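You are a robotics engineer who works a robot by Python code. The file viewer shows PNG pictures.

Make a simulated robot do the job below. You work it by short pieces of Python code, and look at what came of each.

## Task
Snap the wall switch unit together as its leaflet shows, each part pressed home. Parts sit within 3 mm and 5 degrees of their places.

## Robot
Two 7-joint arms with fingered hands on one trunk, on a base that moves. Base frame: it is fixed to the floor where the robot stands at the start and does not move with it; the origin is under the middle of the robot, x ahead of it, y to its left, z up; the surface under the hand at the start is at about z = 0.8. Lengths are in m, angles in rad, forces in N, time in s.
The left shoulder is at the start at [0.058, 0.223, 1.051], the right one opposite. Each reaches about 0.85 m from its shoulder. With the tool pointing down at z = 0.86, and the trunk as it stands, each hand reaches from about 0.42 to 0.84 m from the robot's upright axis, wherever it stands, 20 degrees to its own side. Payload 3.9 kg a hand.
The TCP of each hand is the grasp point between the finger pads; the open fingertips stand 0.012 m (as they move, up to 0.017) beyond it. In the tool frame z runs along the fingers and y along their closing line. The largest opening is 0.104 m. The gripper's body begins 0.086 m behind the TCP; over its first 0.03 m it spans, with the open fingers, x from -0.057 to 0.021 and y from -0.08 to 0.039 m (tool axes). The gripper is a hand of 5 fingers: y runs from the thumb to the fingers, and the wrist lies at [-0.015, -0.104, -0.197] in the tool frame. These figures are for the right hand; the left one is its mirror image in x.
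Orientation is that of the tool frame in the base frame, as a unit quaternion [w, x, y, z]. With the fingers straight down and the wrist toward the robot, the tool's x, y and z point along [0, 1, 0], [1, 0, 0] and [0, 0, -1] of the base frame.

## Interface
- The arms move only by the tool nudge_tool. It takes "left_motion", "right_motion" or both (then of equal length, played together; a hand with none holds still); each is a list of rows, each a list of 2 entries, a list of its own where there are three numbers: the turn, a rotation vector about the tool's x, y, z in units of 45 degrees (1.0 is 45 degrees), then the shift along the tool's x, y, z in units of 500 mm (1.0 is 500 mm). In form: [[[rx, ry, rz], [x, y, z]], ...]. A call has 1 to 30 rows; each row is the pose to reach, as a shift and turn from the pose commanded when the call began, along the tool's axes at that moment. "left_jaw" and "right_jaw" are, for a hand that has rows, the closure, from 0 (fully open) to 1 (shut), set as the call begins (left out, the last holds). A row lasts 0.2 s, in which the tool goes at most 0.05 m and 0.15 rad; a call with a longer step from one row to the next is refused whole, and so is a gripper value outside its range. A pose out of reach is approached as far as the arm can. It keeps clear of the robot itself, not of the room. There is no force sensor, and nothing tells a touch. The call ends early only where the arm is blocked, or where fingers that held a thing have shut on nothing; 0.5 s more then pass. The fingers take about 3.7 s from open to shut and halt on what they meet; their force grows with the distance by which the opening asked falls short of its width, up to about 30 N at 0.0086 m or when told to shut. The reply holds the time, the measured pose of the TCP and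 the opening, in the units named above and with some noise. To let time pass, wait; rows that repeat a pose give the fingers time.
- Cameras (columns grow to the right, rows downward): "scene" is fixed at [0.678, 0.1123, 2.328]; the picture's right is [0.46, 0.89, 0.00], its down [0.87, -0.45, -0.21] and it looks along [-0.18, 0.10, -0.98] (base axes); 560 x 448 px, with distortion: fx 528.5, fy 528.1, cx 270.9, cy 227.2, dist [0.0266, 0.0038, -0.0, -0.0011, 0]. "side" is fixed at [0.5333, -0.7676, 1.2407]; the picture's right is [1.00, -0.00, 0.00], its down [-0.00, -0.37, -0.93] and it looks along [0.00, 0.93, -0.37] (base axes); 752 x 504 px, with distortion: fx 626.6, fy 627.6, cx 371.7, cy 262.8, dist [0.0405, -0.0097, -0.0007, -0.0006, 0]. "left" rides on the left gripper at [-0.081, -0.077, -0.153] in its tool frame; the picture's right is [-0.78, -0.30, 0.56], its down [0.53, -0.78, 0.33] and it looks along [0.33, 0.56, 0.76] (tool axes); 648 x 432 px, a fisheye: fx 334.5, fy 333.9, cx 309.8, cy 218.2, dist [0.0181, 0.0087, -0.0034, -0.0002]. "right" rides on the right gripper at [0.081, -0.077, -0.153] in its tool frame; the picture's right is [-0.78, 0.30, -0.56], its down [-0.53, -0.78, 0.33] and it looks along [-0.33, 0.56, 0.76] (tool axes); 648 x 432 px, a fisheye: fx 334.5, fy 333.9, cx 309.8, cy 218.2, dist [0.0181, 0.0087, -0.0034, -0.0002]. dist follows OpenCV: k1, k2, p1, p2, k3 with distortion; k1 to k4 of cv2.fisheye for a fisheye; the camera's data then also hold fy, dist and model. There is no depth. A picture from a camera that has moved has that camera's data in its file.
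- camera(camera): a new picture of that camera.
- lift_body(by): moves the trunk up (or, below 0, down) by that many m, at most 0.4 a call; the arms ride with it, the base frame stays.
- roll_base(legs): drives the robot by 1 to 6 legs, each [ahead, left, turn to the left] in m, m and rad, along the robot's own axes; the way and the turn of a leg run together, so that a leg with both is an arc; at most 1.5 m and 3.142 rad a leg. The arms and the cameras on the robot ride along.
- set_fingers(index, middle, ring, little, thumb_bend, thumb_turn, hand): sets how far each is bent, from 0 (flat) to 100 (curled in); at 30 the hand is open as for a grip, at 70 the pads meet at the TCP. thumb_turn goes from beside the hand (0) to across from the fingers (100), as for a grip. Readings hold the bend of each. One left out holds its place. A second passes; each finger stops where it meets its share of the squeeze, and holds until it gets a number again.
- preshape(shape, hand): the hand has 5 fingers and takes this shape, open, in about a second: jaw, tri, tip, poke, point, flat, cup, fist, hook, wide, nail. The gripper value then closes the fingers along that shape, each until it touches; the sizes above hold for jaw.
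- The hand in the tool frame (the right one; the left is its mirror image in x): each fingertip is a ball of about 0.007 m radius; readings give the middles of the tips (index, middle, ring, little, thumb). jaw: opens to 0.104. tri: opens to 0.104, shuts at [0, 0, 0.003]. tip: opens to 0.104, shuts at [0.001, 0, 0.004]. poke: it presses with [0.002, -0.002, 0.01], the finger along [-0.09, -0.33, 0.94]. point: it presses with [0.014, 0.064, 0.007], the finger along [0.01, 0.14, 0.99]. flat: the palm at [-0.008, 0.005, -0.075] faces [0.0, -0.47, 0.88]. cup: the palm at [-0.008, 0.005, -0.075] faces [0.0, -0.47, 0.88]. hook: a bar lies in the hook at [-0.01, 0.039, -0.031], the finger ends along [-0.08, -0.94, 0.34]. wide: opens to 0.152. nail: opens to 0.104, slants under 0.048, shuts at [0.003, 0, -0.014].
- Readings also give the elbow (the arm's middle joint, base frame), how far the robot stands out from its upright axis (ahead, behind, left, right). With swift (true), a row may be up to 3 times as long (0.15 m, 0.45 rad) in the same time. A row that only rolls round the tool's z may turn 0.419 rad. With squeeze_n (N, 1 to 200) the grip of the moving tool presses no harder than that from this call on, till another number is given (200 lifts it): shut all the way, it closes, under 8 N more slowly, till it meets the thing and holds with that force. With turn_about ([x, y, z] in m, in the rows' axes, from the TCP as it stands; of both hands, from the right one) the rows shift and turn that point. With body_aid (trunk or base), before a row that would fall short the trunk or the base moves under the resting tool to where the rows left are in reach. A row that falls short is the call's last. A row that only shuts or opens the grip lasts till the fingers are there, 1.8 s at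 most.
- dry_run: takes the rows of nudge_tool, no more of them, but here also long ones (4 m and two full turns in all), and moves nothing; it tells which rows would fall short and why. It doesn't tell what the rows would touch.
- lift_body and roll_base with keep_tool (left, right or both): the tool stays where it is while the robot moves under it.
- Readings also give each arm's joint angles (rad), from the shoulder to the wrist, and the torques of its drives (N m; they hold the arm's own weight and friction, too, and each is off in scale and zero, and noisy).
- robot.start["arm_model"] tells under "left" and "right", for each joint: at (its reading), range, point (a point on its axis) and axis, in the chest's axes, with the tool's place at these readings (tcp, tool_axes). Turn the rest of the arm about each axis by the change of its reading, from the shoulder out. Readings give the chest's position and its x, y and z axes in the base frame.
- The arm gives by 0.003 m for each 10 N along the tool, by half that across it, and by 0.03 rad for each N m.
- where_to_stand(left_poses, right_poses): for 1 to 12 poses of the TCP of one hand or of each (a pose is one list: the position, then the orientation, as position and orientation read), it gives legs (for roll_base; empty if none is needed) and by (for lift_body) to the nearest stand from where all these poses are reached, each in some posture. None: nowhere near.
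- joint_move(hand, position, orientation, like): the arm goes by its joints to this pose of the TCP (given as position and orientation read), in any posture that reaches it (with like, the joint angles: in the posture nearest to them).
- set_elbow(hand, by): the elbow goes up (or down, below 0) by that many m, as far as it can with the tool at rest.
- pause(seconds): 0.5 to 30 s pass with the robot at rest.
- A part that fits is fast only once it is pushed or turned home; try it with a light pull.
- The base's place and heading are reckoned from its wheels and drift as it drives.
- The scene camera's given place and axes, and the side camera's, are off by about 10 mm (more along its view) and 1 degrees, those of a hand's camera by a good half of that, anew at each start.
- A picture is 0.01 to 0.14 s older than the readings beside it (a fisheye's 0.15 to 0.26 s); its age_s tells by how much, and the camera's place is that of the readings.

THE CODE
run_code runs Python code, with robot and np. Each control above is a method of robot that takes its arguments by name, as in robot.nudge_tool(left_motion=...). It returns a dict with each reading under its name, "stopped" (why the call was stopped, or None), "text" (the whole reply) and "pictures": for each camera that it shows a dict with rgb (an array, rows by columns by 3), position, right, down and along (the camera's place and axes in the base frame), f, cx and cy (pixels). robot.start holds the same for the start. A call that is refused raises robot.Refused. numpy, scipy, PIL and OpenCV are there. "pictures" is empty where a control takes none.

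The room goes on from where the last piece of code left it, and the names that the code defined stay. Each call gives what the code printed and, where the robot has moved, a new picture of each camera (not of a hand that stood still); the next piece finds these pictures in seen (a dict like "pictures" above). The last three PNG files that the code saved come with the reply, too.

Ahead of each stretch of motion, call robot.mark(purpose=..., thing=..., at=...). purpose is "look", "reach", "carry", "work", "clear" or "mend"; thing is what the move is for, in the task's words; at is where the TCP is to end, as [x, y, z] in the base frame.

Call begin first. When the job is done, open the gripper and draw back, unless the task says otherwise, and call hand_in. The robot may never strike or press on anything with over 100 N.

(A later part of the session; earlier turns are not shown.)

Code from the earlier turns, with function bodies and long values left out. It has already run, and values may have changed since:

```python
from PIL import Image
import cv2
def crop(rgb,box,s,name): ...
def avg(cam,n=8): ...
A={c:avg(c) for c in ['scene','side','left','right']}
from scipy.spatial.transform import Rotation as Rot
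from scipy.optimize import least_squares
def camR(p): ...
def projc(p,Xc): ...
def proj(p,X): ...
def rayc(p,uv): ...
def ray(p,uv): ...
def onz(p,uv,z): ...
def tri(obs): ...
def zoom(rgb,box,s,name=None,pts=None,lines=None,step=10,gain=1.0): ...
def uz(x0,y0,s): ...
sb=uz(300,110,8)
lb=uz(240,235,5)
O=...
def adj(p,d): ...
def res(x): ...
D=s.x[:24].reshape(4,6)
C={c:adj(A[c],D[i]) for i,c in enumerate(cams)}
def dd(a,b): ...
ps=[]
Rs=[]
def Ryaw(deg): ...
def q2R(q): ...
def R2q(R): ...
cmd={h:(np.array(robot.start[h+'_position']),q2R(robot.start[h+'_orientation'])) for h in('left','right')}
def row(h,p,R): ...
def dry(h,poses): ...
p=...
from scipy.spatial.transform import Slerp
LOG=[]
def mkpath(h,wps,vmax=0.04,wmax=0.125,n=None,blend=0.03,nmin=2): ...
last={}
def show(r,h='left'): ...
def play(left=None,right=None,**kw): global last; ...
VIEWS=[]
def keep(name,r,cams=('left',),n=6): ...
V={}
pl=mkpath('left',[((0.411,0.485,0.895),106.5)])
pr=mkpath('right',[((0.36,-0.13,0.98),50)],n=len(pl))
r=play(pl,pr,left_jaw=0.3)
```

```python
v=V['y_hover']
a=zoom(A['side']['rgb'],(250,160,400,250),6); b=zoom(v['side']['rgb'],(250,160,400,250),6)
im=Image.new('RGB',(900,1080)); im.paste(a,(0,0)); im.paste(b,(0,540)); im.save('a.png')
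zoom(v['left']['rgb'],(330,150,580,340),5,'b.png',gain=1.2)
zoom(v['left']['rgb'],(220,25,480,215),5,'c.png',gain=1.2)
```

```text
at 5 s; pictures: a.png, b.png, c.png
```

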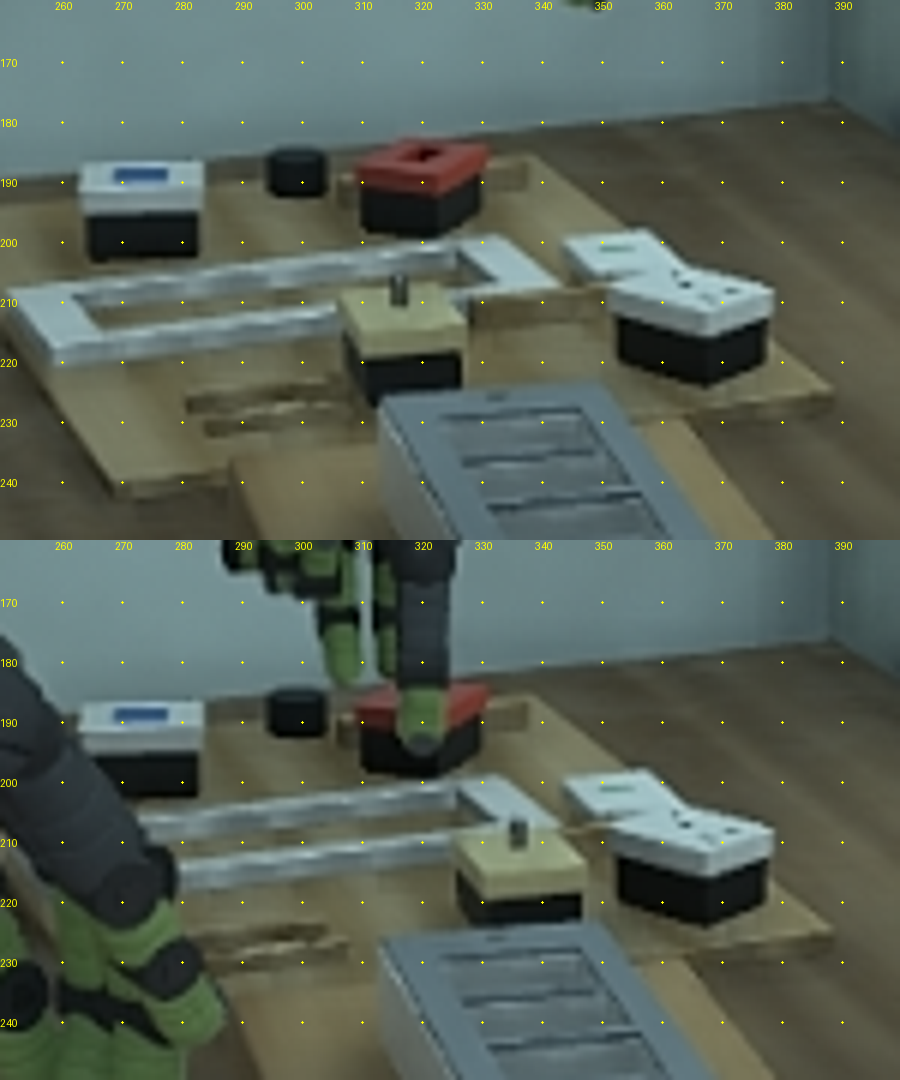

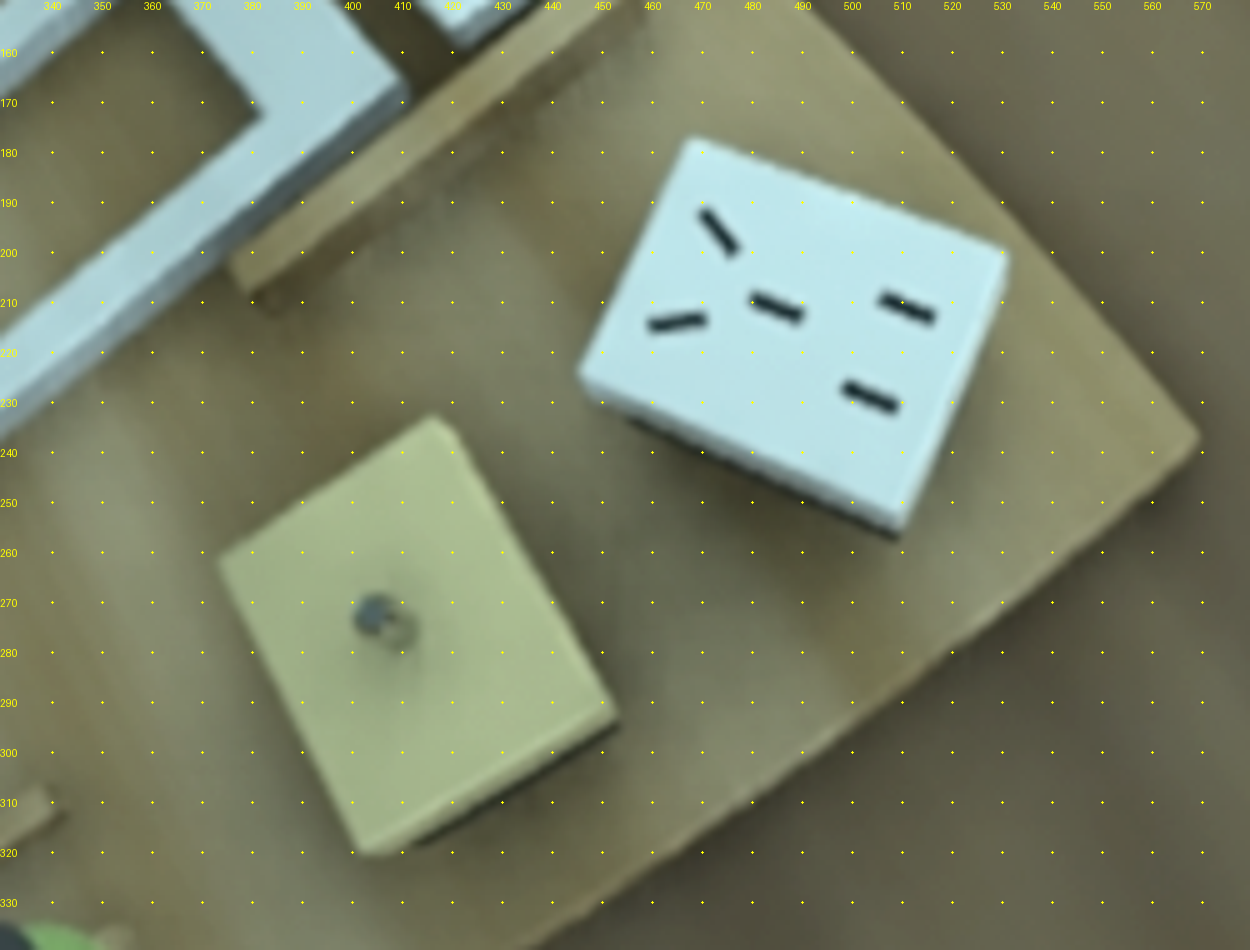

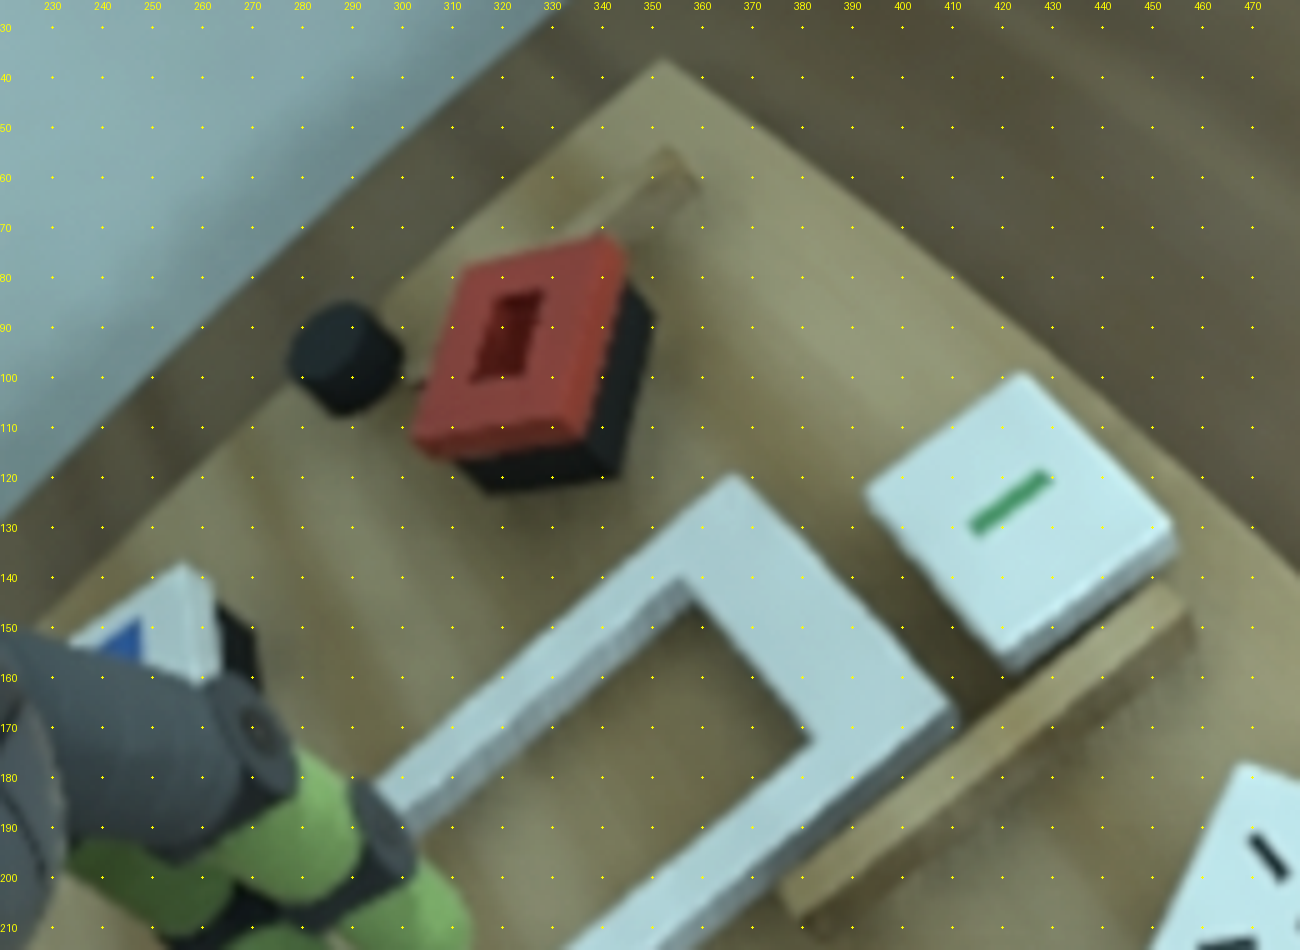

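```python
from scipy.ndimage import map_coordinates, gaussian_filter1d
# nominal mounts
def mount(v,h):
    R=q2R(v['read'][h+'_orientation']); p=np.array(v['read'][h+'_position'])
    return R.T@camR(v[h]), R.T@(v[h]['position']-p)
for k in V: print(k,mount(V[k],'left'))
MN={h:(Rot.from_matrix([mount(V[k],h)[0] for k in V]).mean().as_matrix(),np.mean([mount(V[k],h)[1] for k in V],0)) for h in('left','right')}
par={};pri={}
def addp(n,val,sig):
    par[n]=np.atleast_1d(np.array(val,float)).copy(); pri[n]=(par[n].copy(),np.ones_like(par[n])*np.array(sig))
addp('c_scene',np.zeros(6),[.012]*3+[.008]*3); addp('c_side',np.zeros(6),[.012]*3+[.008]*3)
addp('c_left',np.zeros(6),[.007]*3+[.004]*3); addp('c_right',np.zeros(6),[.007]*3+[.004]*3)
par['c_scene']=D[0].copy(); par['c_side']=D[1].copy()
def rv(v): return cv2.Rodrigues(np.asarray(v,float))[0]
def toolpose(vn,h='left',P=None):
    P=P or par; p=V[vn][h]
    if 'TR' not in p:
        p['TR']=camR(p)@MN[h][0].T; p['Tp']=p['position']-p['TR']@MN[h][1]
    d=P.get('v_'+vn+h)
    if d is None: return p['Tp'],p['TR']
    return p['Tp']+d[3:],p['TR']@rv(d[:3])
def cam(vn,c,P=None):
    P=P or par; p=V[vn][c]; q=dict(p); d=P['c_'+c]
    if c in('scene','side'):
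        if 'R0' not in p: p['R0']=camR(p)
        q['R']=p['R0']@rv(d[:3]); q['t']=p['position']+d[3:]
    else:
        Tp,TR=toolpose(vn,c,P); q['R']=TR@MN[c][0]@rv(d[:3]); q['t']=Tp+TR@(MN[c][1]+d[3:])
    return q
def addview(vn,h='left'): addp('v_'+vn+h,np.zeros(6),[.001]*3+[.0003]*3)
for k in V: addview(k); addview(k,'right')
# objects: pose (x,y,yaw[deg]) ; local u along yaw, v to the left of it
addp('box',[0.478,0.2265,15.5],[.1,.1,20]); addp('s_box',[0.068,0.190],.01); addp('z_box',0.8685,.05)
addp('s_board',[0.148,0.297],.01); addp('z_board',0.8345,.05); addp('s_slot',[0.041,0.032],.005); addp('pitch',0.0372,.005); addp('screw',0.0853,.01)
addp('tray',[0.3806,0.589,22.2],[.1,.1,20]); addp('s_tray',[0.257,0.326],.02); addp('z_tray',0.8107,.05)
addp('s_mod',[0.0465,0.037],.005); addp('z_mod',0.8406,.05)
addp('socket',[0.5095,0.5105,-39.6],[.1,.1,20]); addp('yellow0',[0.4097,0.485,106.5],[.1,.1,20]); addp('yellow',[0.451,0.485,106.5],[.1,.1,20]); addp('red',[0.4013,0.6818,69.5],[.1,.1,20]); addp('blue',[0.2956,0.6443,12.7],[.1,.1,20])
addp('rocker',[0.482,0.605,111],[.1,.1,20]); addp('s_rocker',[0.045,0.036],.005); addp('z_rocker',0.8255,.05)
addp('frame',[0.3594,0.5698,113.7],[.1,.1,20]); addp('s_frame',[0.0706,0.1924],.01); addp('s_fin',[0.047,0.15],.01); addp('z_frame',0.8204,.05)
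addp('knob',[0.3464,0.7257,0],[.1,.1,1]); addp('z_knob',0.8273,.05)
def L(P,o,u,v,z):
    x,y,a=P[o][:3]; a=np.radians(a); c,s=np.cos(a),np.sin(a)
    return np.array([x+c*u-s*v,y+s*u+c*v,float(np.squeeze(z))])
def cor(o,s,z,i,j): return lambda P:L(P,o,i*P[s][0]/2,j*P[s][1]/2,P[z])
def slotc(k,i,j): return lambda P:L(P,'box',i*P['s_slot'][0]/2,(1.5-k)*P['pitch'][0]+j*P['s_slot'][1]/2,P['z_box'])
F={}
for t,(i,j) in dict(NL=(-1,1),FL=(1,1),FR=(1,-1),NR=(-1,-1)).items():
    F['box'+t]=cor('box','s_box','z_box',i,j); F['bd'+t]=cor('box','s_board','z_board',i,j); F['tr'+t]=cor('tray','s_tray','z_tray',i,j)
    F['fr'+t]=cor('frame','s_frame','z_frame',j,-i); F['fi'+t]=cor('frame','s_fin','z_frame',j,-i)
    for k in range(4): F['s%d'%k+t]=slotc(k,i,j)
F['scL']=lambda P:L(P,'box',0,P['screw'][0],P['z_box']+.0003); F['scR']=lambda P:L(P,'box',0,-P['screw'][0],P['z_box']+.0003)
for n,(i,j) in zip('1234',[(-1,-1),(-1,1),(1,1),(1,-1)]): F['so'+n]=cor('socket','s_mod','z_mod',i,j); F['bl'+n]=cor('blue','s_mod','z_mod',i,j)
for n,(i,j) in zip('1234',[(1,1),(1,-1),(-1,-1),(-1,1)]):
    F['ye'+n]=cor('yellow0','s_mod','z_mod',i,j); F['yb'+n]=cor('yellow','s_mod','z_mod',i,j); F['rk'+n]=cor('rocker','s_rocker','z_rocker',i,j)
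for n,(i,j) in zip('1234',[(-1,1),(1,1),(1,-1),(-1,-1)]): F['re'+n]=cor('red','s_mod','z_mod',i,j)
F['rkc']=cor('rocker','s_rocker','z_rocker',0,0); F['blc']=cor('blue','s_mod','z_mod',0,0); F['knob']=cor('knob','s_mod','z_knob',0,0)
PO=[('start',c,n,uv,0.6) for n in O for c,uv in O[n].items()]
PO+=[('start','scene',n,sb(*uv),0.6) for n,uv in dict(bl1=(527,258),bl2=(608,197),bl3=(688,291),bl4=(607,355),fiFL=(710,596),fiFR=(638,688)).items()]
PO+=[('start','left','fiNR',lb(872,913),0.6)]
b=uz(330,150,5); c=uz(220,25,5)
PO+=[('y_hover','left',n,b(*uv),0.7) for n,uv in dict(so1=(577,374),so2=(690,134),so3=(1011,253),so4=(903,516),yb1=(217,560),yb2=(434,413),yb3=(605,700),yb4=(358,850),trFR=(1203,437)).items()]
PO+=[('y_hover','left',n,c(*uv),0.7) for n,uv in dict(trFL=(662,57),re1=(412,434),re2=(463,266),re3=(606,232),re4=(566,414),knob=(329,340),frFL=(733,472),frFR=(951,704),fiFL=(680,576),fiFR=(815,738),rk1=(864,489),rk2=(1021,369),rk3=(1172,521),rk4=(1003,655),rkc=(1010,503),bl3=(183,561)).items()]
e=uz(250,160,6)
PO+=[('y_hover','side',n,e(uv[0],uv[1]-540),0.7) for n,uv in dict(yb1=(452,832),yb2=(560,826),yb3=(587,863),yb4=(480,870)).items()]
EO={}
def findedge(vn,c,Pa,Pb,rng=2.0,t0=0.15,t1=0.85,camq=None,minc=4):
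    q=camq or cam(vn,c); img=V[vn][c]['f32']
    ua,ub=proj(q,np.array([Pa,Pb])); n=int(np.clip(np.linalg.norm(ub-ua)*(t1-t0)/1.5,4,40))
    t=np.linspace(t0,t1,n)[:,None]; U=proj(q,Pa+(Pb-Pa)*t); T=proj(q,Pa+(Pb-Pa)*(t+0.01))-U; T/=np.linalg.norm(T,axis=1,keepdims=True); N=np.c_[-T[:,1],T[:,0]]
    s=np.arange(-rng-2,rng+2.01,0.1); out=[]
    for u,nn,tt in zip(U,N,T):
        if not(4<u[0]<img.shape[1]-5 and 4<u[1]<img.shape[0]-5): continue
        pr=0
        for o in(-1,0,1):
            xy=u+o*tt+s[:,None]*nn
            pr=pr+np.stack([map_coordinates(img[...,k],[xy[:,1],xy[:,0]],order=1) for k in range(3)],1)/3
        g=np.linalg.norm(gaussian_filter1d(pr,5,axis=0,order=1),axis=1)*10
        m=np.abs(s)<=rng; i=np.argmax(g*m)
        if abs(s[i])<rng-0.15 and g[i]>minc: out.append(u+s[i]*nn)
    return np.array(out)
def edge(vn,c,a,b,sig=0.25,**k):
    U=findedge(vn,c,F[a](par),F[b](par),**k)
    if len(U)>=3: EO[(vn,c,a,b,k.get('t0',0))]=(U,rayc(V[vn][c],U),sig*np.sqrt(len(U)/2))
def eres(q,Pa,Pb,rays):
    n=np.cross(Pa-q['t'],Pb-q['t']); n/=np.linalg.norm(n); return rays@(q['R'].T@n)*q['f']
XO=[]
def solve(free=None,views=None,verbose=True):
    ks=[k for k in par if free is None or k in free]; sz=np.cumsum([0]+[len(par[k]) for k in ks]); sg=np.concatenate([pri[k][1] for k in ks]); mu=np.concatenate([pri[k][0] for k in ks])
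    po=[o for o in PO if views is None or o[0] in views]; eo={k:x for k,x in EO.items() if views is None or k[0] in views}
    def unp(x):
        P=dict(par); y=mu+x*sg
        for i,k in enumerate(ks): P[k]=y[sz[i]:sz[i+1]]
        return P
    def f(x):
        P=unp(x); cc={}; pt={}; r=[x]
        def gc(vn,c):
            if (vn,c) not in cc: cc[vn,c]=cam(vn,c,P)
            return cc[vn,c]
        def gp(n):
            if n not in pt: pt[n]=F[n](P)
            return pt[n]
        grp={}
        for vn,c,n,uv,s in po: grp.setdefault((vn,c),[]).append((gp(n),uv,s))
        for (vn,c),l in grp.items(): r.append(((proj(gc(vn,c),np.array([a[0] for a in l]))-np.array([a[1] for a in l]))/np.array([a[2] for a in l])[:,None]).ravel())
        for (vn,c,a,b,_),(U,ry,s) in eo.items():
            e=eres(gc(vn,c),gp(a),gp(b),ry); e=np.sign(e)*np.sqrt(2*0.25*(np.sqrt(1+e*e/0.25)-1)); r.append(e/s)
        for g in XO: r.append(np.atleast_1d(g(P)))
        return np.concatenate(r)
    x0=(np.concatenate([par[k] for k in ks])-mu)/sg
    s=least_squares(f,x0,diff_step=None,x_scale='jac',max_nfev=15); par.update({k:np.array(x) for k,x in unp(s.x).items()})
    sd=np.sqrt(np.diag(np.linalg.inv(s.jac.T@s.jac)))*sg
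    global SD; SD={k:sd[sz[i]:sz[i+1]] for i,k in enumerate(ks)}
    print('cost',round(2*s.cost,1))
    if verbose:
        for k in ks:
            if not k.startswith('v_') and (verbose is True or k in verbose): print(k,par[k],'+-',SD[k])
solve()
```

```text
start (array([[-0.7741,  0.5363,  0.3363],
       [-0.2956, -0.7761,  0.557 ],
       [ 0.5597,  0.3318,  0.7594]]), array([-0.081 , -0.0768, -0.1525]))
y_hover (array([[-0.7755,  0.5351,  0.3351],
       [-0.2968, -0.7774,  0.5546],
       [ 0.5573,  0.3306,  0.7617]]), array([-0.0803, -0.0752, -0.1533]))
cost 129.8
c_scene [ 0.0107 -0.0066  0.0081 -0.003  -0.0043  0.0039] +- [0.0043 0.0043 0.0039 0.0065 0.0064 0.0051]
c_side [-0.0116 -0.0069 -0.0073 -0.0032  0.0052  0.0031] +- [0.0022 0.0035 0.0033 0.0045 0.0048 0.004 ]
c_left [-0.0054  0.0007  0.0018  0.0026 -0.0005  0.0012] +- [0.003  0.0029 0.0032 0.0011 0.001  0.0027]
c_right [ 0.0011  0.002  -0.0003 -0.0008  0.0021  0.0006] +- [0.0053 0.005  0.0044 0.0022 0.0022 0.0028]
box [ 0.4772  0.2282 15.5698] +- [0.001  0.0008 0.2157]
s_box [0.0684 0.1904] +- [0.0005 0.0009]
z_box [0.8683] +- [0.0031]
s_board [0.1481 0.297 ] +- [0.0008 0.0012]
z_board [0.8345] +- [0.0032]
s_slot [0.041 0.032] +- [0.005 0.005]
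pitch [0.0372] +- [0.005]
screw [0.0854] +- [0.0005]
tray [ 0.3798  0.592  22.2159] +- [0.0008 0.0011 0.2278]
s_tray [0.2577 0.3273] +- [0.0011 0.0017]
z_tray [0.8105] +- [0.0032]
s_mod [0.0464 0.0369] +- [0.0003 0.0003]
z_mod [0.8406] +- [0.0031]
socket [  0.509    0.5128 -40.0006] +- [0.0007 0.0008 0.4419]
yellow0 [  0.4089   0.4872 106.8009] +- [0.0006 0.0007 0.6882]
yellow [  0.4493   0.4867 108.6208] +- [0.0007 0.0007 0.4927]
red [ 0.4003  0.6849 69.2914] +- [0.001  0.0013 0.6338]
blue [0.295  0.6471 9.4671] +- [0.0012 0.0013 1.5958]
rocker [  0.4814   0.6077 110.2053] +- [0.0008 0.0011 0.5567]
s_rocker [0.0441 0.0351] +- [0.0006 0.0005]
z_rocker [0.8258] +- [0.0032]
frame [  0.3584   0.5732 113.5122] +- [0.0008 0.001  0.3023]
s_frame [0.0714 0.193 ] +- [0.001 0.001]
s_fin [0.0466 0.1513] +- [0.001 0.001]
z_frame [0.82] +- [0.0032]
knob [0.3455 0.7303 0.    ] +- [0.0014 0.002  1.    ]
z_knob [0.8265] +- [0.0034]
at 5 s; pictures: none, as the robot has not moved
```

```python
print(last['pictures'].keys())
for p in (last['pictures'].get('left'),V['y_hover']['left'],seen['left'],robot.camera(camera='left')['pictures']['left']):
    if p is not None: print(p['position'],p['along'],p['age_s'])
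R=q2R(last['left_orientation']); p=np.array(last['left_position'])
if 'left' in last['pictures']: print(R.T@(last['pictures']['left']['position']-p))
print(robot.dry_run(left_motion=[[[0,0,0],[0,0,0]]])['text'])
```

```text
dict_keys([])
[0.5083 0.4349 1.0507] [-0.4762  0.4366 -0.7634] 0.214
[0.5083 0.4349 1.0507] [-0.4762  0.4366 -0.7634] 0.214
[0.5083 0.4349 1.0507] [-0.4762  0.4366 -0.7634] 0.214
every row is in reach
left fingertips at the last pose, as now bent (base frame): [[0.405, 0.529, 0.893], [0.389, 0.524, 0.893], [0.388, 0.472, 0.952], [0.378, 0.468, 0.959], [0.422, 0.444, 0.894]]
at 5 s; pictures: scene, side
```

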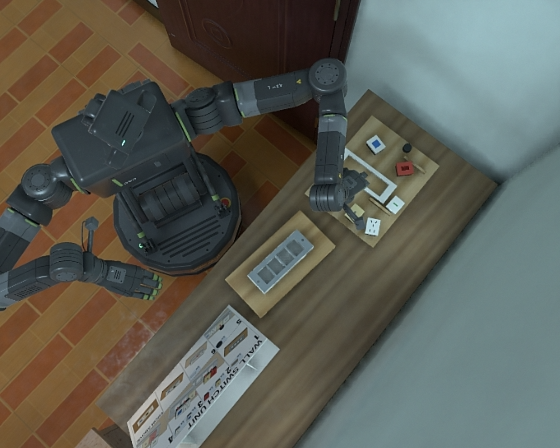

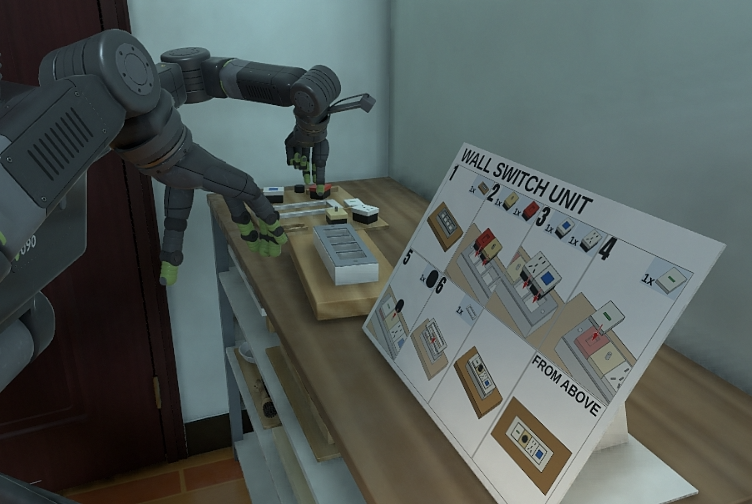

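```python
MN={h:mount(V['start'],h) for h in('left','right')}; print(MN['right'])
for k in V:
    for h in('left','right'): V[k][h].pop('TR',None)
print(toolpose('y_hover'),cmd['left'])
solve(verbose=False)
def ring(vn,c,ns,skip=(),**k):
    for i in range(len(ns)):
        if i not in skip: edge(vn,c,ns[i],ns[(i+1)%len(ns)],**k)
Q=lambda p:[p+t for t in('NL','FL','FR','NR')]; N4=lambda p:[p+t for t in '1234']
def base_edges():
    for k in range(4): ring('start','left',Q('s%d'%k)); 
    for k in range(1,4): ring('start','right',Q('s%d'%k),skip=(0,))
    ring('start','left',Q('box'),skip=(0,3)); ring('start','left',Q('bd'),skip=(0,3)); edge('start','right','boxFL','boxFR'); edge('start','right','bdFL','bdFR'); edge('start','right','bdFR','bdNR')
    ring('start','scene',Q('bd'),skip=(1,2)); ring('start','scene',Q('tr'),skip=(3,))
    edge('start','left','trFR','trNR'); ring('start','left',N4('ye'),skip=(3,)); ring('start','left',N4('so'),skip=(3,))
    ring('y_hover','left',N4('so')); ring('y_hover','left',N4('yb'),skip=(1,2)); ring('y_hover','left',N4('rk'),skip=(1,)); ring('y_hover','left',N4('re'),skip=(2,))
    edge('y_hover','left','trFL','trFR'); edge('y_hover','left','trFR','trNR'); edge('y_hover','left','frFL','frNL',t0=.05,t1=.4); edge('y_hover','left','frFR','frNR',t0=.05,t1=.8); edge('y_hover','left','fiFR','fiNR',t0=.05,t1=.9); edge('y_hover','left','fiFR','fiFL')
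    ring('start','scene',N4('bl'),skip=(3,))
base_edges(); solve(verbose=False); base_edges(); solve()
def sphere(q,c,r=0.007):
    d=c-q['t']; D=np.linalg.norm(d); d/=D; a=np.cross(d,[0,0,1.]); a/=np.linalg.norm(a); b=np.cross(d,a); t=np.linspace(0,2*np.pi,25)[:,None]
    return proj(q,c+r*(np.cos(t)*a+np.sin(t)*b))
def tips(vn,h='left'):
    p,R=toolpose(vn,h); return p+np.array(V[vn]['read'][h+'_fingertips'])@R.T
def poly(q,pts,close=True):
    pts=[F[n](par) if isinstance(n,str) else n for n in pts]
    if close: pts=pts+[pts[0]]
    return proj(q,np.concatenate([np.linspace(pts[i],pts[i+1],8) for i in range(len(pts)-1)]))
q=cam('y_hover','left')
zoom(V['y_hover']['left']['rgb'],(240,160,470,390),5,'a.png',lines=[sphere(q,t) for t in tips('y_hover')[[0,1,4]]]+[poly(q,N4('yb'))],gain=1.3)
q=cam('y_hover','side')
zoom(V['y_hover']['side']['rgb'],(150,150,350,300),6,'b.png',lines=[sphere(q,t) for t in np.r_[tips('y_hover'),tips('y_hover','right')]],gain=1.5)
q=cam('start','side')
zoom(V['start']['side']['rgb'],(230,30,380,170),7,'c.png',lines=[sphere(q,t) for t in np.r_[tips('start'),tips('start','right')]],gain=1.5)
```

```text
(array([[-0.7755, -0.5361, -0.3336],
       [ 0.2965, -0.7757,  0.5571],
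       [-0.5574,  0.3331,  0.7605]]), array([ 0.0817, -0.0769, -0.1515]))
(array([0.4097, 0.4851, 0.8975]), array([[-0.9583, -0.2858,  0.0067],
       [-0.2858,  0.9583, -0.0017],
       [-0.0059, -0.0035, -1.    ]])) (array([0.411, 0.485, 0.895]), array([[-0.9588, -0.284 ,  0.    ],
       [-0.284 ,  0.9588,  0.    ],
       [-0.    ,  0.    , -1.    ]]))
cost 129.8
cost 243.9
cost 245.9
c_scene [ 0.0107 -0.0061  0.0085 -0.0035 -0.0048  0.0025] +- [0.004  0.0041 0.0037 0.0062 0.0061 0.0047]
c_side [-0.0119 -0.0062 -0.0074 -0.0039  0.0069  0.0043] +- [0.0021 0.0034 0.0033 0.0044 0.0043 0.0039]
c_left [-0.0027  0.0008  0.0012  0.0027 -0.0011  0.0011] +- [0.0026 0.0023 0.0029 0.0008 0.0007 0.0026]
c_right [ 0.0012  0.0009 -0.0013 -0.0013  0.0031  0.0007] +- [0.0042 0.0042 0.0035 0.0018 0.0018 0.0027]
box [ 0.4774  0.2277 15.5089] +- [0.0009 0.0007 0.2056]
s_box [0.0676 0.1897] +- [0.0004 0.0007]
z_box [0.8702] +- [0.0029]
s_board [0.1478 0.2967] +- [0.0006 0.001 ]
z_board [0.836] +- [0.003]
s_slot [0.0438 0.0341] +- [0.0002 0.0002]
pitch [0.0377] +- [0.0001]
screw [0.0853] +- [0.0005]
tray [ 0.3805  0.5909 22.1672] +- [0.0007 0.0008 0.2131]
s_tray [0.2573 0.3266] +- [0.0009 0.0013]
z_tray [0.8122] +- [0.003]
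s_mod [0.0468 0.0368] +- [0.0002 0.0002]
z_mod [0.842] +- [0.0029]
socket [  0.5093   0.5122 -40.0302] +- [0.0005 0.0006 0.3457]
yellow0 [  0.4095   0.4866 106.9768] +- [0.0005 0.0005 0.5765]
yellow [  0.4499   0.486  108.6836] +- [0.0005 0.0005 0.411 ]
red [ 0.401   0.6836 69.2676] +- [0.0009 0.001  0.5502]
blue [0.2957 0.6467 8.623 ] +- [0.001  0.001  1.2228]
rocker [  0.4815   0.6063 109.873 ] +- [0.0007 0.0009 0.4613]
s_rocker [0.0445 0.0358] +- [0.0003 0.0004]
z_rocker [0.8278] +- [0.003]
frame [  0.3591   0.5725 113.4267] +- [0.0007 0.0009 0.2481]
s_frame [0.0709 0.1926] +- [0.0004 0.0009]
s_fin [0.0477 0.1514] +- [0.0005 0.0007]
z_frame [0.8218] +- [0.003]
knob [0.3464 0.7289 0.    ] +- [0.0013 0.0018 1.    ]
z_knob [0.828] +- [0.0032]
at 5 s; pictures: a.png, b.png, c.png
```

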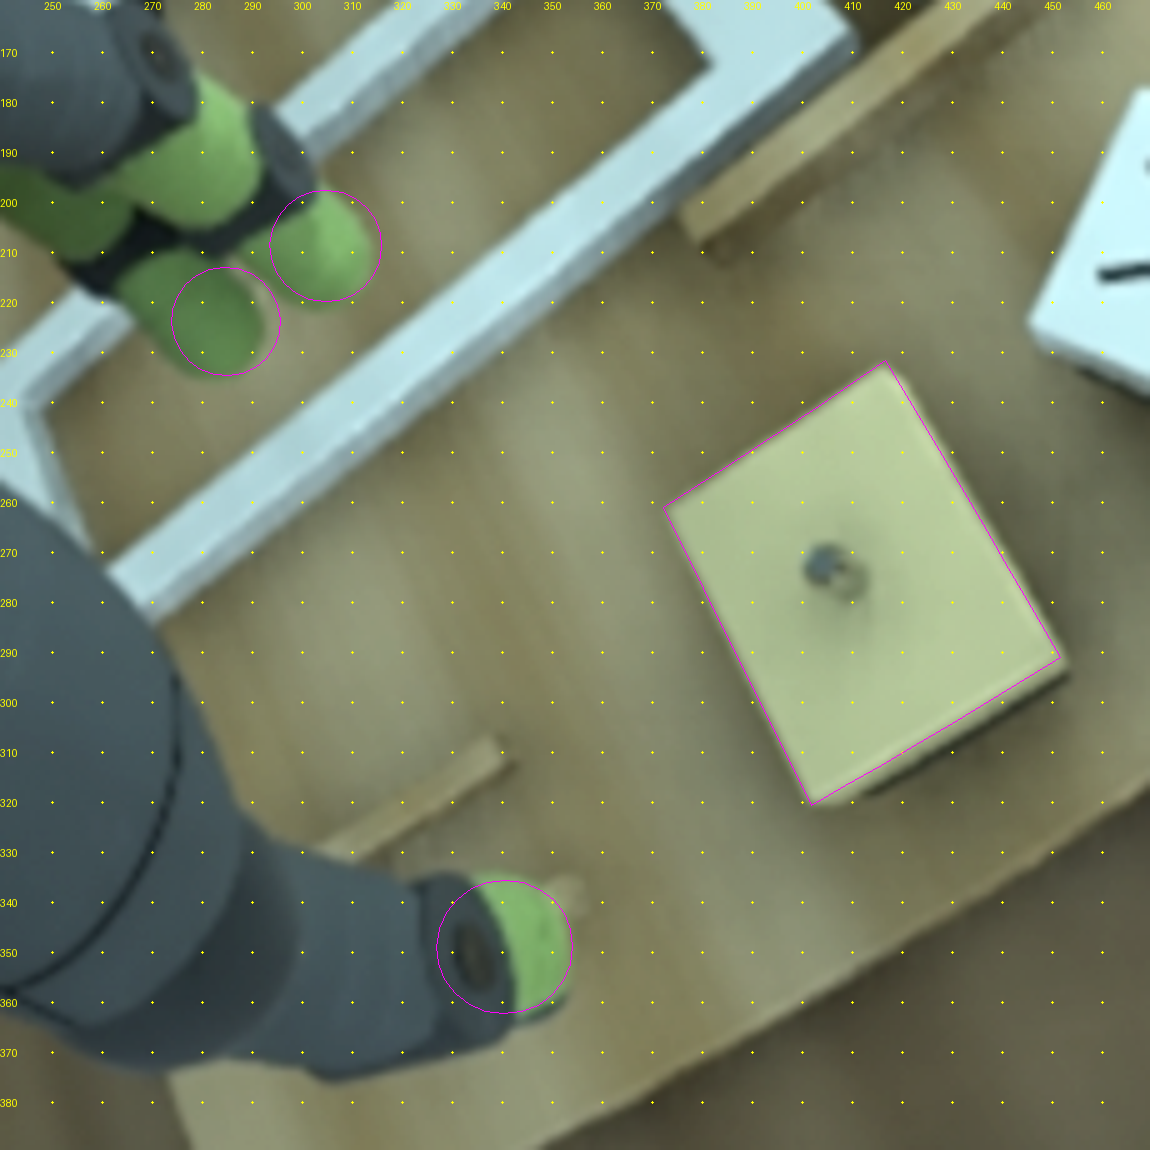

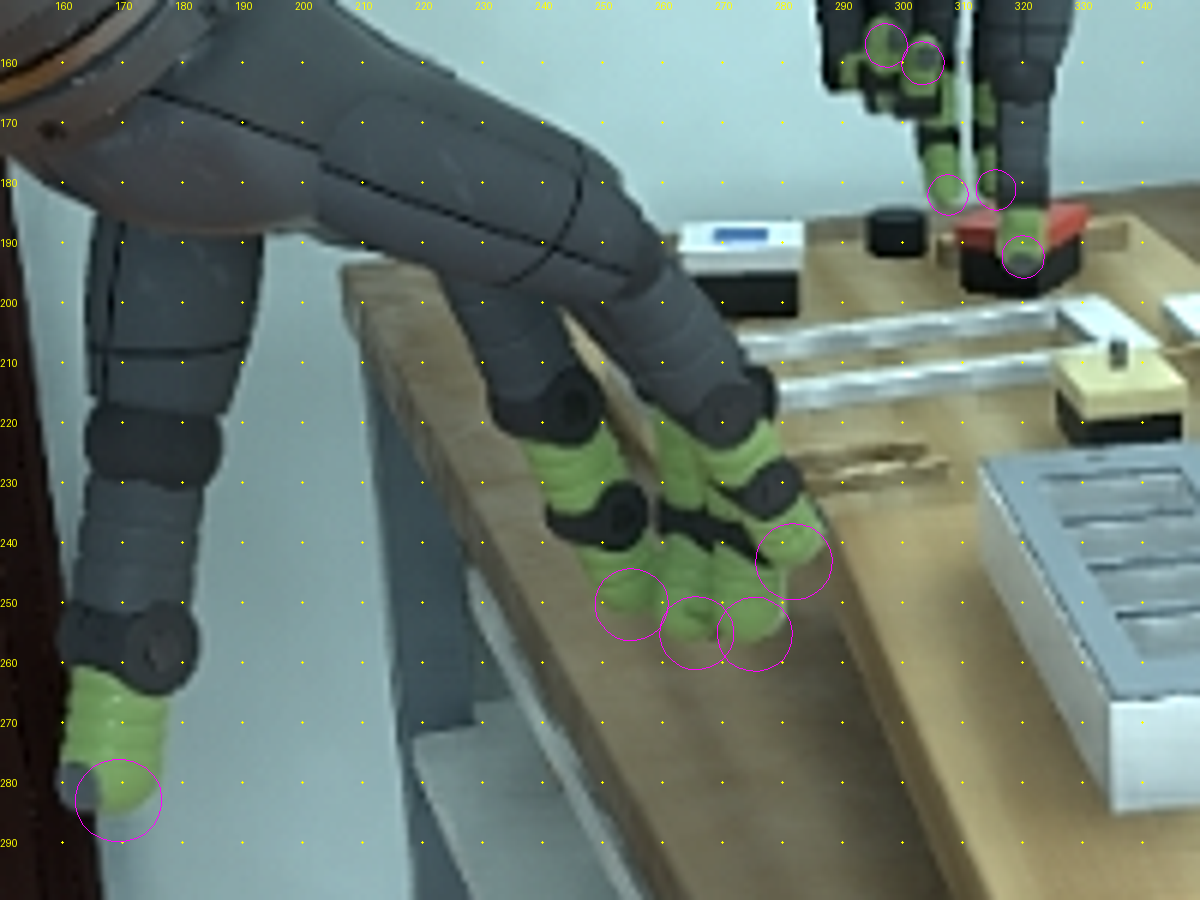

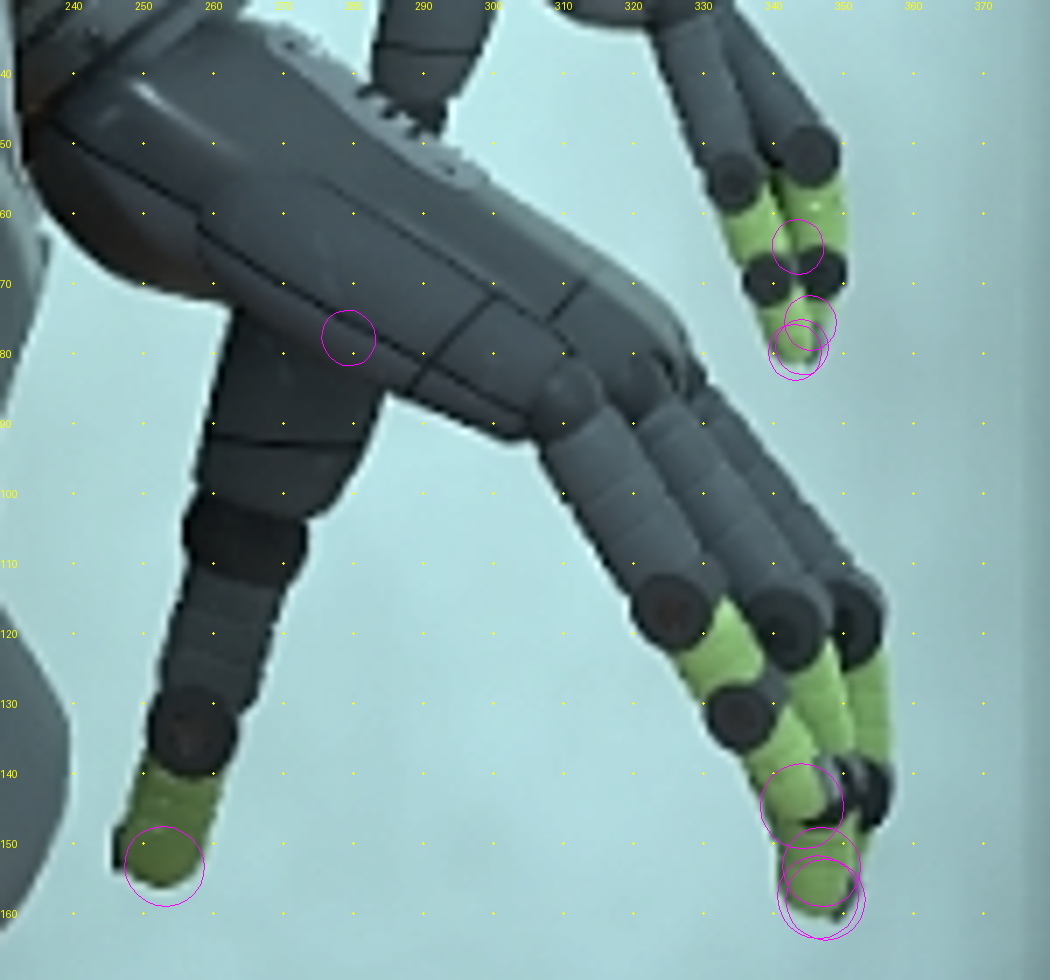

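```python
def tipF(vn,h,i):
    n='tip_%s_%s_%d'%(vn,h,i); t=np.array(V[vn]['read'][h+'_fingertips'][i])
    def f(P):
        p,R=toolpose(vn,h,P); return p+R@t
    F[n]=f; return n
z1=uz(150,150,6); z2=uz(230,30,7); z3=uz(240,160,5)
PO+=[('y_hover','side',tipF('y_hover',h,i),z1(*uv),0.9) for h,i,uv in [('right',4,(121,772)),('right',1,(748,610)),('left',4,(1022,247)),('left',1,(944,188))]]
PO+=[('start','side',tipF('start',h,i),z2(*uv),0.7) for h,i,uv in [('right',4,(162,849)),('right',1,(819,878)),('left',0,(794,337))]]
PO+=[('y_hover','left',tipF('y_hover','left',i),z3(*uv),1.5) for i,uv in [(0,(319,257)),(1,(210,326)),(4,(500,950))]]
solve()
```

```text
cost 327.7
c_scene [ 0.0115 -0.0053  0.0125 -0.0028 -0.0074  0.0049] +- [0.004  0.0041 0.002  0.0062 0.006  0.0041]
c_side [-0.0098 -0.003  -0.0038 -0.008   0.0039 -0.0008] +- [0.0013 0.0012 0.0024 0.0015 0.0025 0.0016]
c_left [-0.0017  0.0022  0.0058  0.0023 -0.001   0.0026] +- [0.0019 0.0018 0.0017 0.0006 0.0006 0.0008]
c_right [-0.0021  0.0018  0.0013 -0.0021  0.0023  0.0024] +- [0.0037 0.0042 0.0029 0.0017 0.0015 0.0014]
box [ 0.4768  0.2268 15.2515] +- [0.0005 0.0005 0.1131]
s_box [0.0678 0.1903] +- [0.0003 0.0006]
z_box [0.8669] +- [0.0007]
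s_board [0.1483 0.2978] +- [0.0005 0.0007]
z_board [0.8324] +- [0.0008]
s_slot [0.0439 0.0342] +- [0.0002 0.0002]
pitch [0.0378] +- [0.0001]
screw [0.0856] +- [0.0004]
tray [ 0.3811  0.5918 21.9011] +- [0.0006 0.0007 0.1226]
s_tray [0.2581 0.3279] +- [0.0008 0.0011]
z_tray [0.8092] +- [0.0011]
s_mod [0.047  0.0369] +- [0.0002 0.0002]
z_mod [0.8391] +- [0.0009]
socket [  0.5099   0.5122 -40.3054] +- [0.0004 0.0005 0.2993]
yellow0 [  0.4096   0.487  106.712 ] +- [0.0004 0.0004 0.5477]
yellow [  0.45     0.4863 108.393 ] +- [0.0005 0.0004 0.3714]
red [ 0.402   0.6848 68.9713] +- [0.0006 0.0008 0.5222]
blue [0.2961 0.6482 8.4827] +- [0.0008 0.0009 1.207 ]
rocker [  0.4824   0.6068 109.5989] +- [0.0005 0.0008 0.4264]
s_rocker [0.0446 0.0359] +- [0.0003 0.0004]
z_rocker [0.8249] +- [0.0011]
frame [  0.3594   0.5734 113.1269] +- [0.0006 0.0008 0.1738]
s_frame [0.0712 0.1932] +- [0.0004 0.0008]
s_fin [0.0478 0.1518] +- [0.0005 0.0007]
z_frame [0.8191] +- [0.0011]
knob [0.3474 0.7305 0.    ] +- [0.001  0.0017 1.    ]
z_knob [0.8253] +- [0.0016]
at 5 s; pictures: none, as the robot has not moved
```

```python
robot.mark(purpose='reach',thing='yellow dimmer module',at=[0.45,0.4865,0.838])
g=np.array([0.4507,0.4868,0.8365])
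r=play(mkpath('left',[(g+[0,0,0.038],108.4),(g,108.4)],vmax=0.02,blend=0.012),left_jaw=0.37)
def snap(n,cams=('left','side'),k=6):
    V[n]=keep(n,last,cams,k); addview(n); p,R=toolpose(n); print(n,'settled',p,'err',((p-cmd['left'][0])*1000).round(1),np.degrees(Rot.from_matrix(cmd['left'][1].T@R).as_rotvec()).round(2))
snap('y_at')
def around(vn,c,X,w,h,s,name,lines=None,gain=1.3,pts=None):
    q=cam(vn,c); u=proj(q,X)[0]; H,W=V[vn][c]['rgb'].shape[:2]; x0=int(np.clip(u[0]-w/2,0,W-w)); y0=int(np.clip(u[1]-h/2,0,H-h)); print(name,'zoom',x0,y0,s)
    zoom(V[vn][c]['rgb'],(x0,y0,x0+w,y0+h),s,name,lines=lines(q) if lines else None,gain=gain,pts=pts); return uz(x0,y0,s)
za=around('y_at','left',g,200,200,5,'a.png',lambda q:[sphere(q,t) for t in tips('y_at')[[0,1,4]]]+[poly(q,N4('yb'))])
zb=around('y_at','side',g,90,70,10,'b.png',lambda q:[sphere(q,t) for t in tips('y_at')[[0,1,4]]])
```

```text
t 7.1 stopped None pos [0.4492 0.4875 0.8372] err mm [-1.5  0.7  0.7] rot err deg [0.  0.  0.1] w 0.066
 tips [[-0.0085, 0.04, 0.0042], [0.0091, 0.039, 0.0043], [0.0242, -0.0074, -0.0549], [0.0361, -0.0077, -0.0617], [0.0012, -0.0415, 0.0037]] bend [45.0, 45.0, 95.0, 96.0, 45.0, 100.0]
 q [2.15, 1.143, -2.149, 1.733, 1.279, -1.838, 2.409] tau [11.7, -4.17, 6.75, -1.69, -0.62, -0.36, 0.03] elbow [0.1993, 0.5161, 1.1023] base [0.0003, 0.0012, 0.002] chest [0.0196, 0.001, 1.0573]
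y_at settled [0.4505 0.4869 0.8366] err [-0.2  0.1  0.1] [ 0.14 -0.18  0.11]
a.png zoom 209 174 5
b.png zoom 291 177 10
at 7 s; pictures: scene, left, side, a.png, b.png
```

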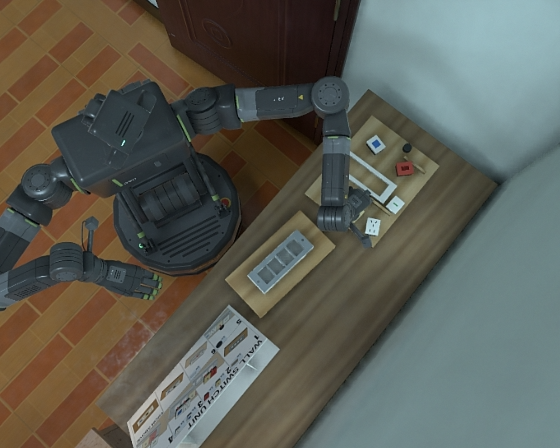

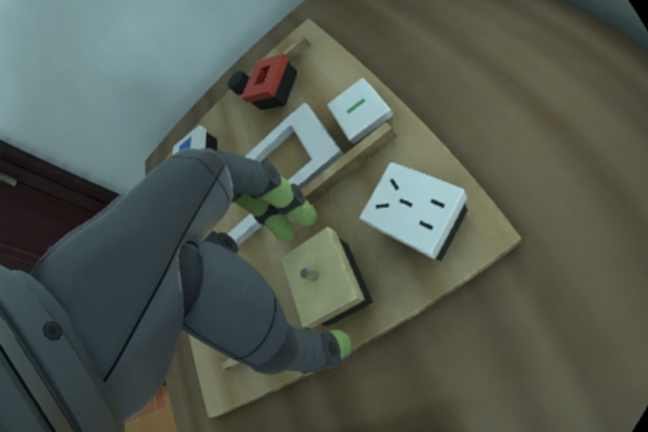

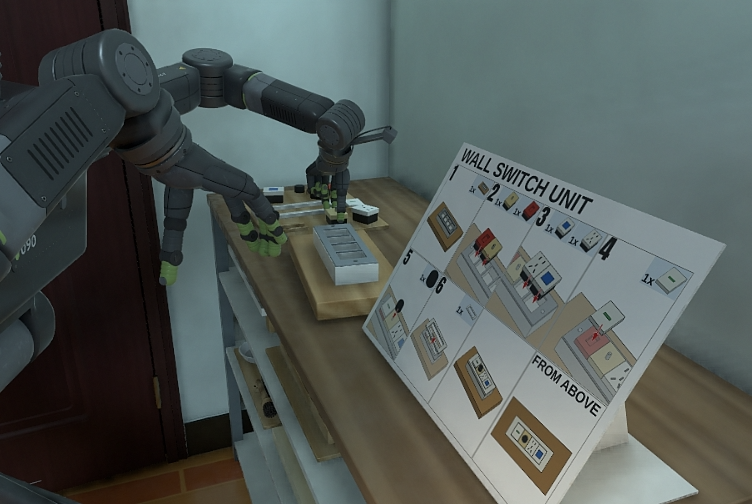

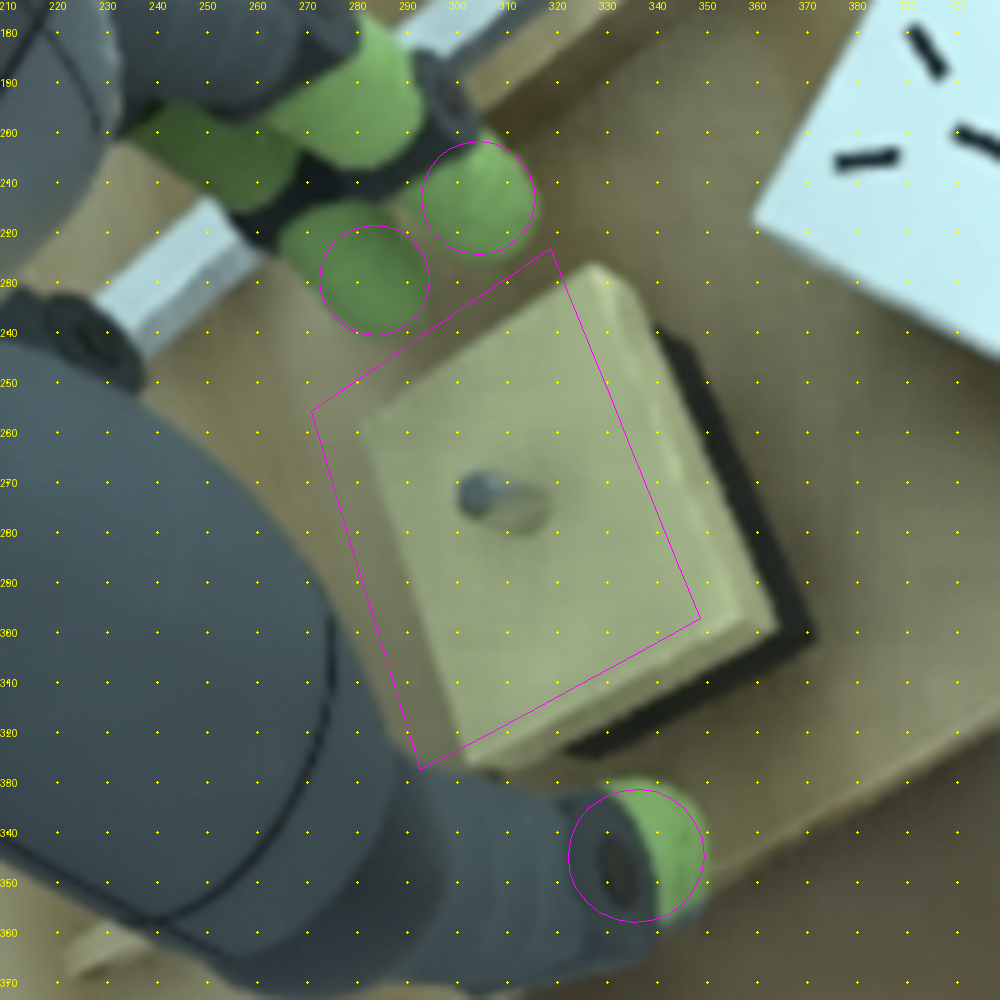

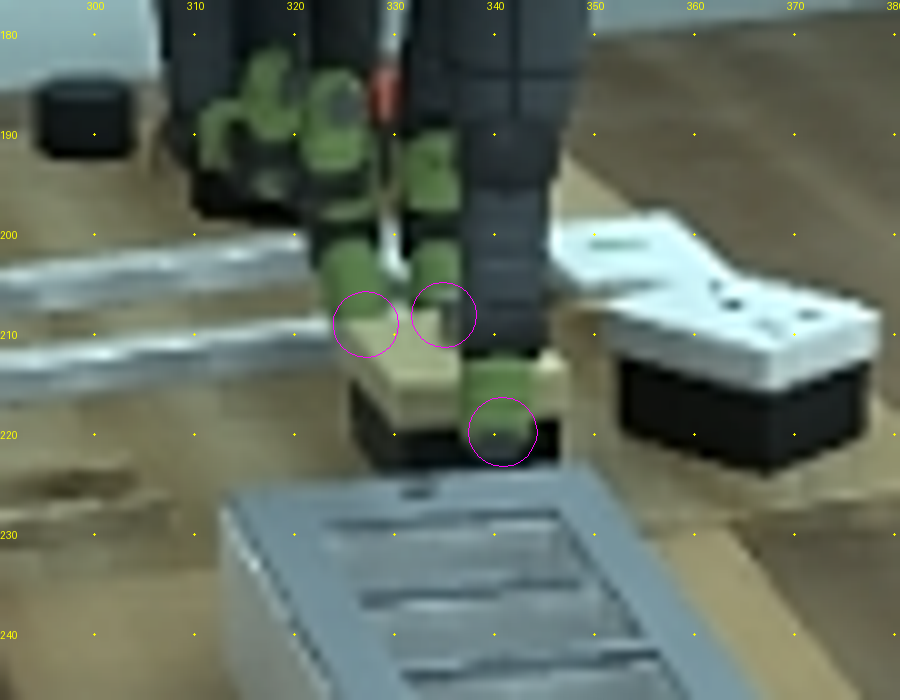

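```python
def allpolys(q): return [poly(q,N4(n)) for n in('yb','so','rk','re','bl')]+[poly(q,Q(n)) for n in('tr','fr','fi','box','bd','s0','s1','s2','s3')]
q=cam('y_at','left')
zoom(V['y_at']['left']['rgb'],(150,0,550,432),3,'a.png',lines=allpolys(q)[:8],step=0)
import time
for i in range(4):
    p=robot.camera(camera='left')['pictures']['left']; print(p['position'],p['along'],p['age_s'],cv2.phaseCorrelate(V['y_at']['left']['f32'][140:270,350:480,1],p['rgb'][140:270,350:480,1].astype(np.float32))); time.sleep(0.3)
print(V['y_at']['left']['position'])
```

```text
[0.551  0.4396 0.9895] [-0.4913  0.4223 -0.7618] 0.202 ((0.49597860059050447, 0.5092247229488862), 1.0096044134864754)
[0.551  0.4396 0.9895] [-0.4913  0.4223 -0.7618] 0.202 ((0.49416205584125805, 0.5043304036378657), 1.005014032225223)
[0.551  0.4396 0.9895] [-0.4913  0.4223 -0.7618] 0.202 ((0.5111413331507322, 0.5003006283942284), 1.0027804432517053)
[0.551  0.4396 0.9895] [-0.4913  0.4223 -0.7618] 0.202 ((0.48047252122754003, 0.48195436667033675), 1.005600739781258)
[0.551  0.4396 0.9895]
at 7 s; pictures: a.png
```

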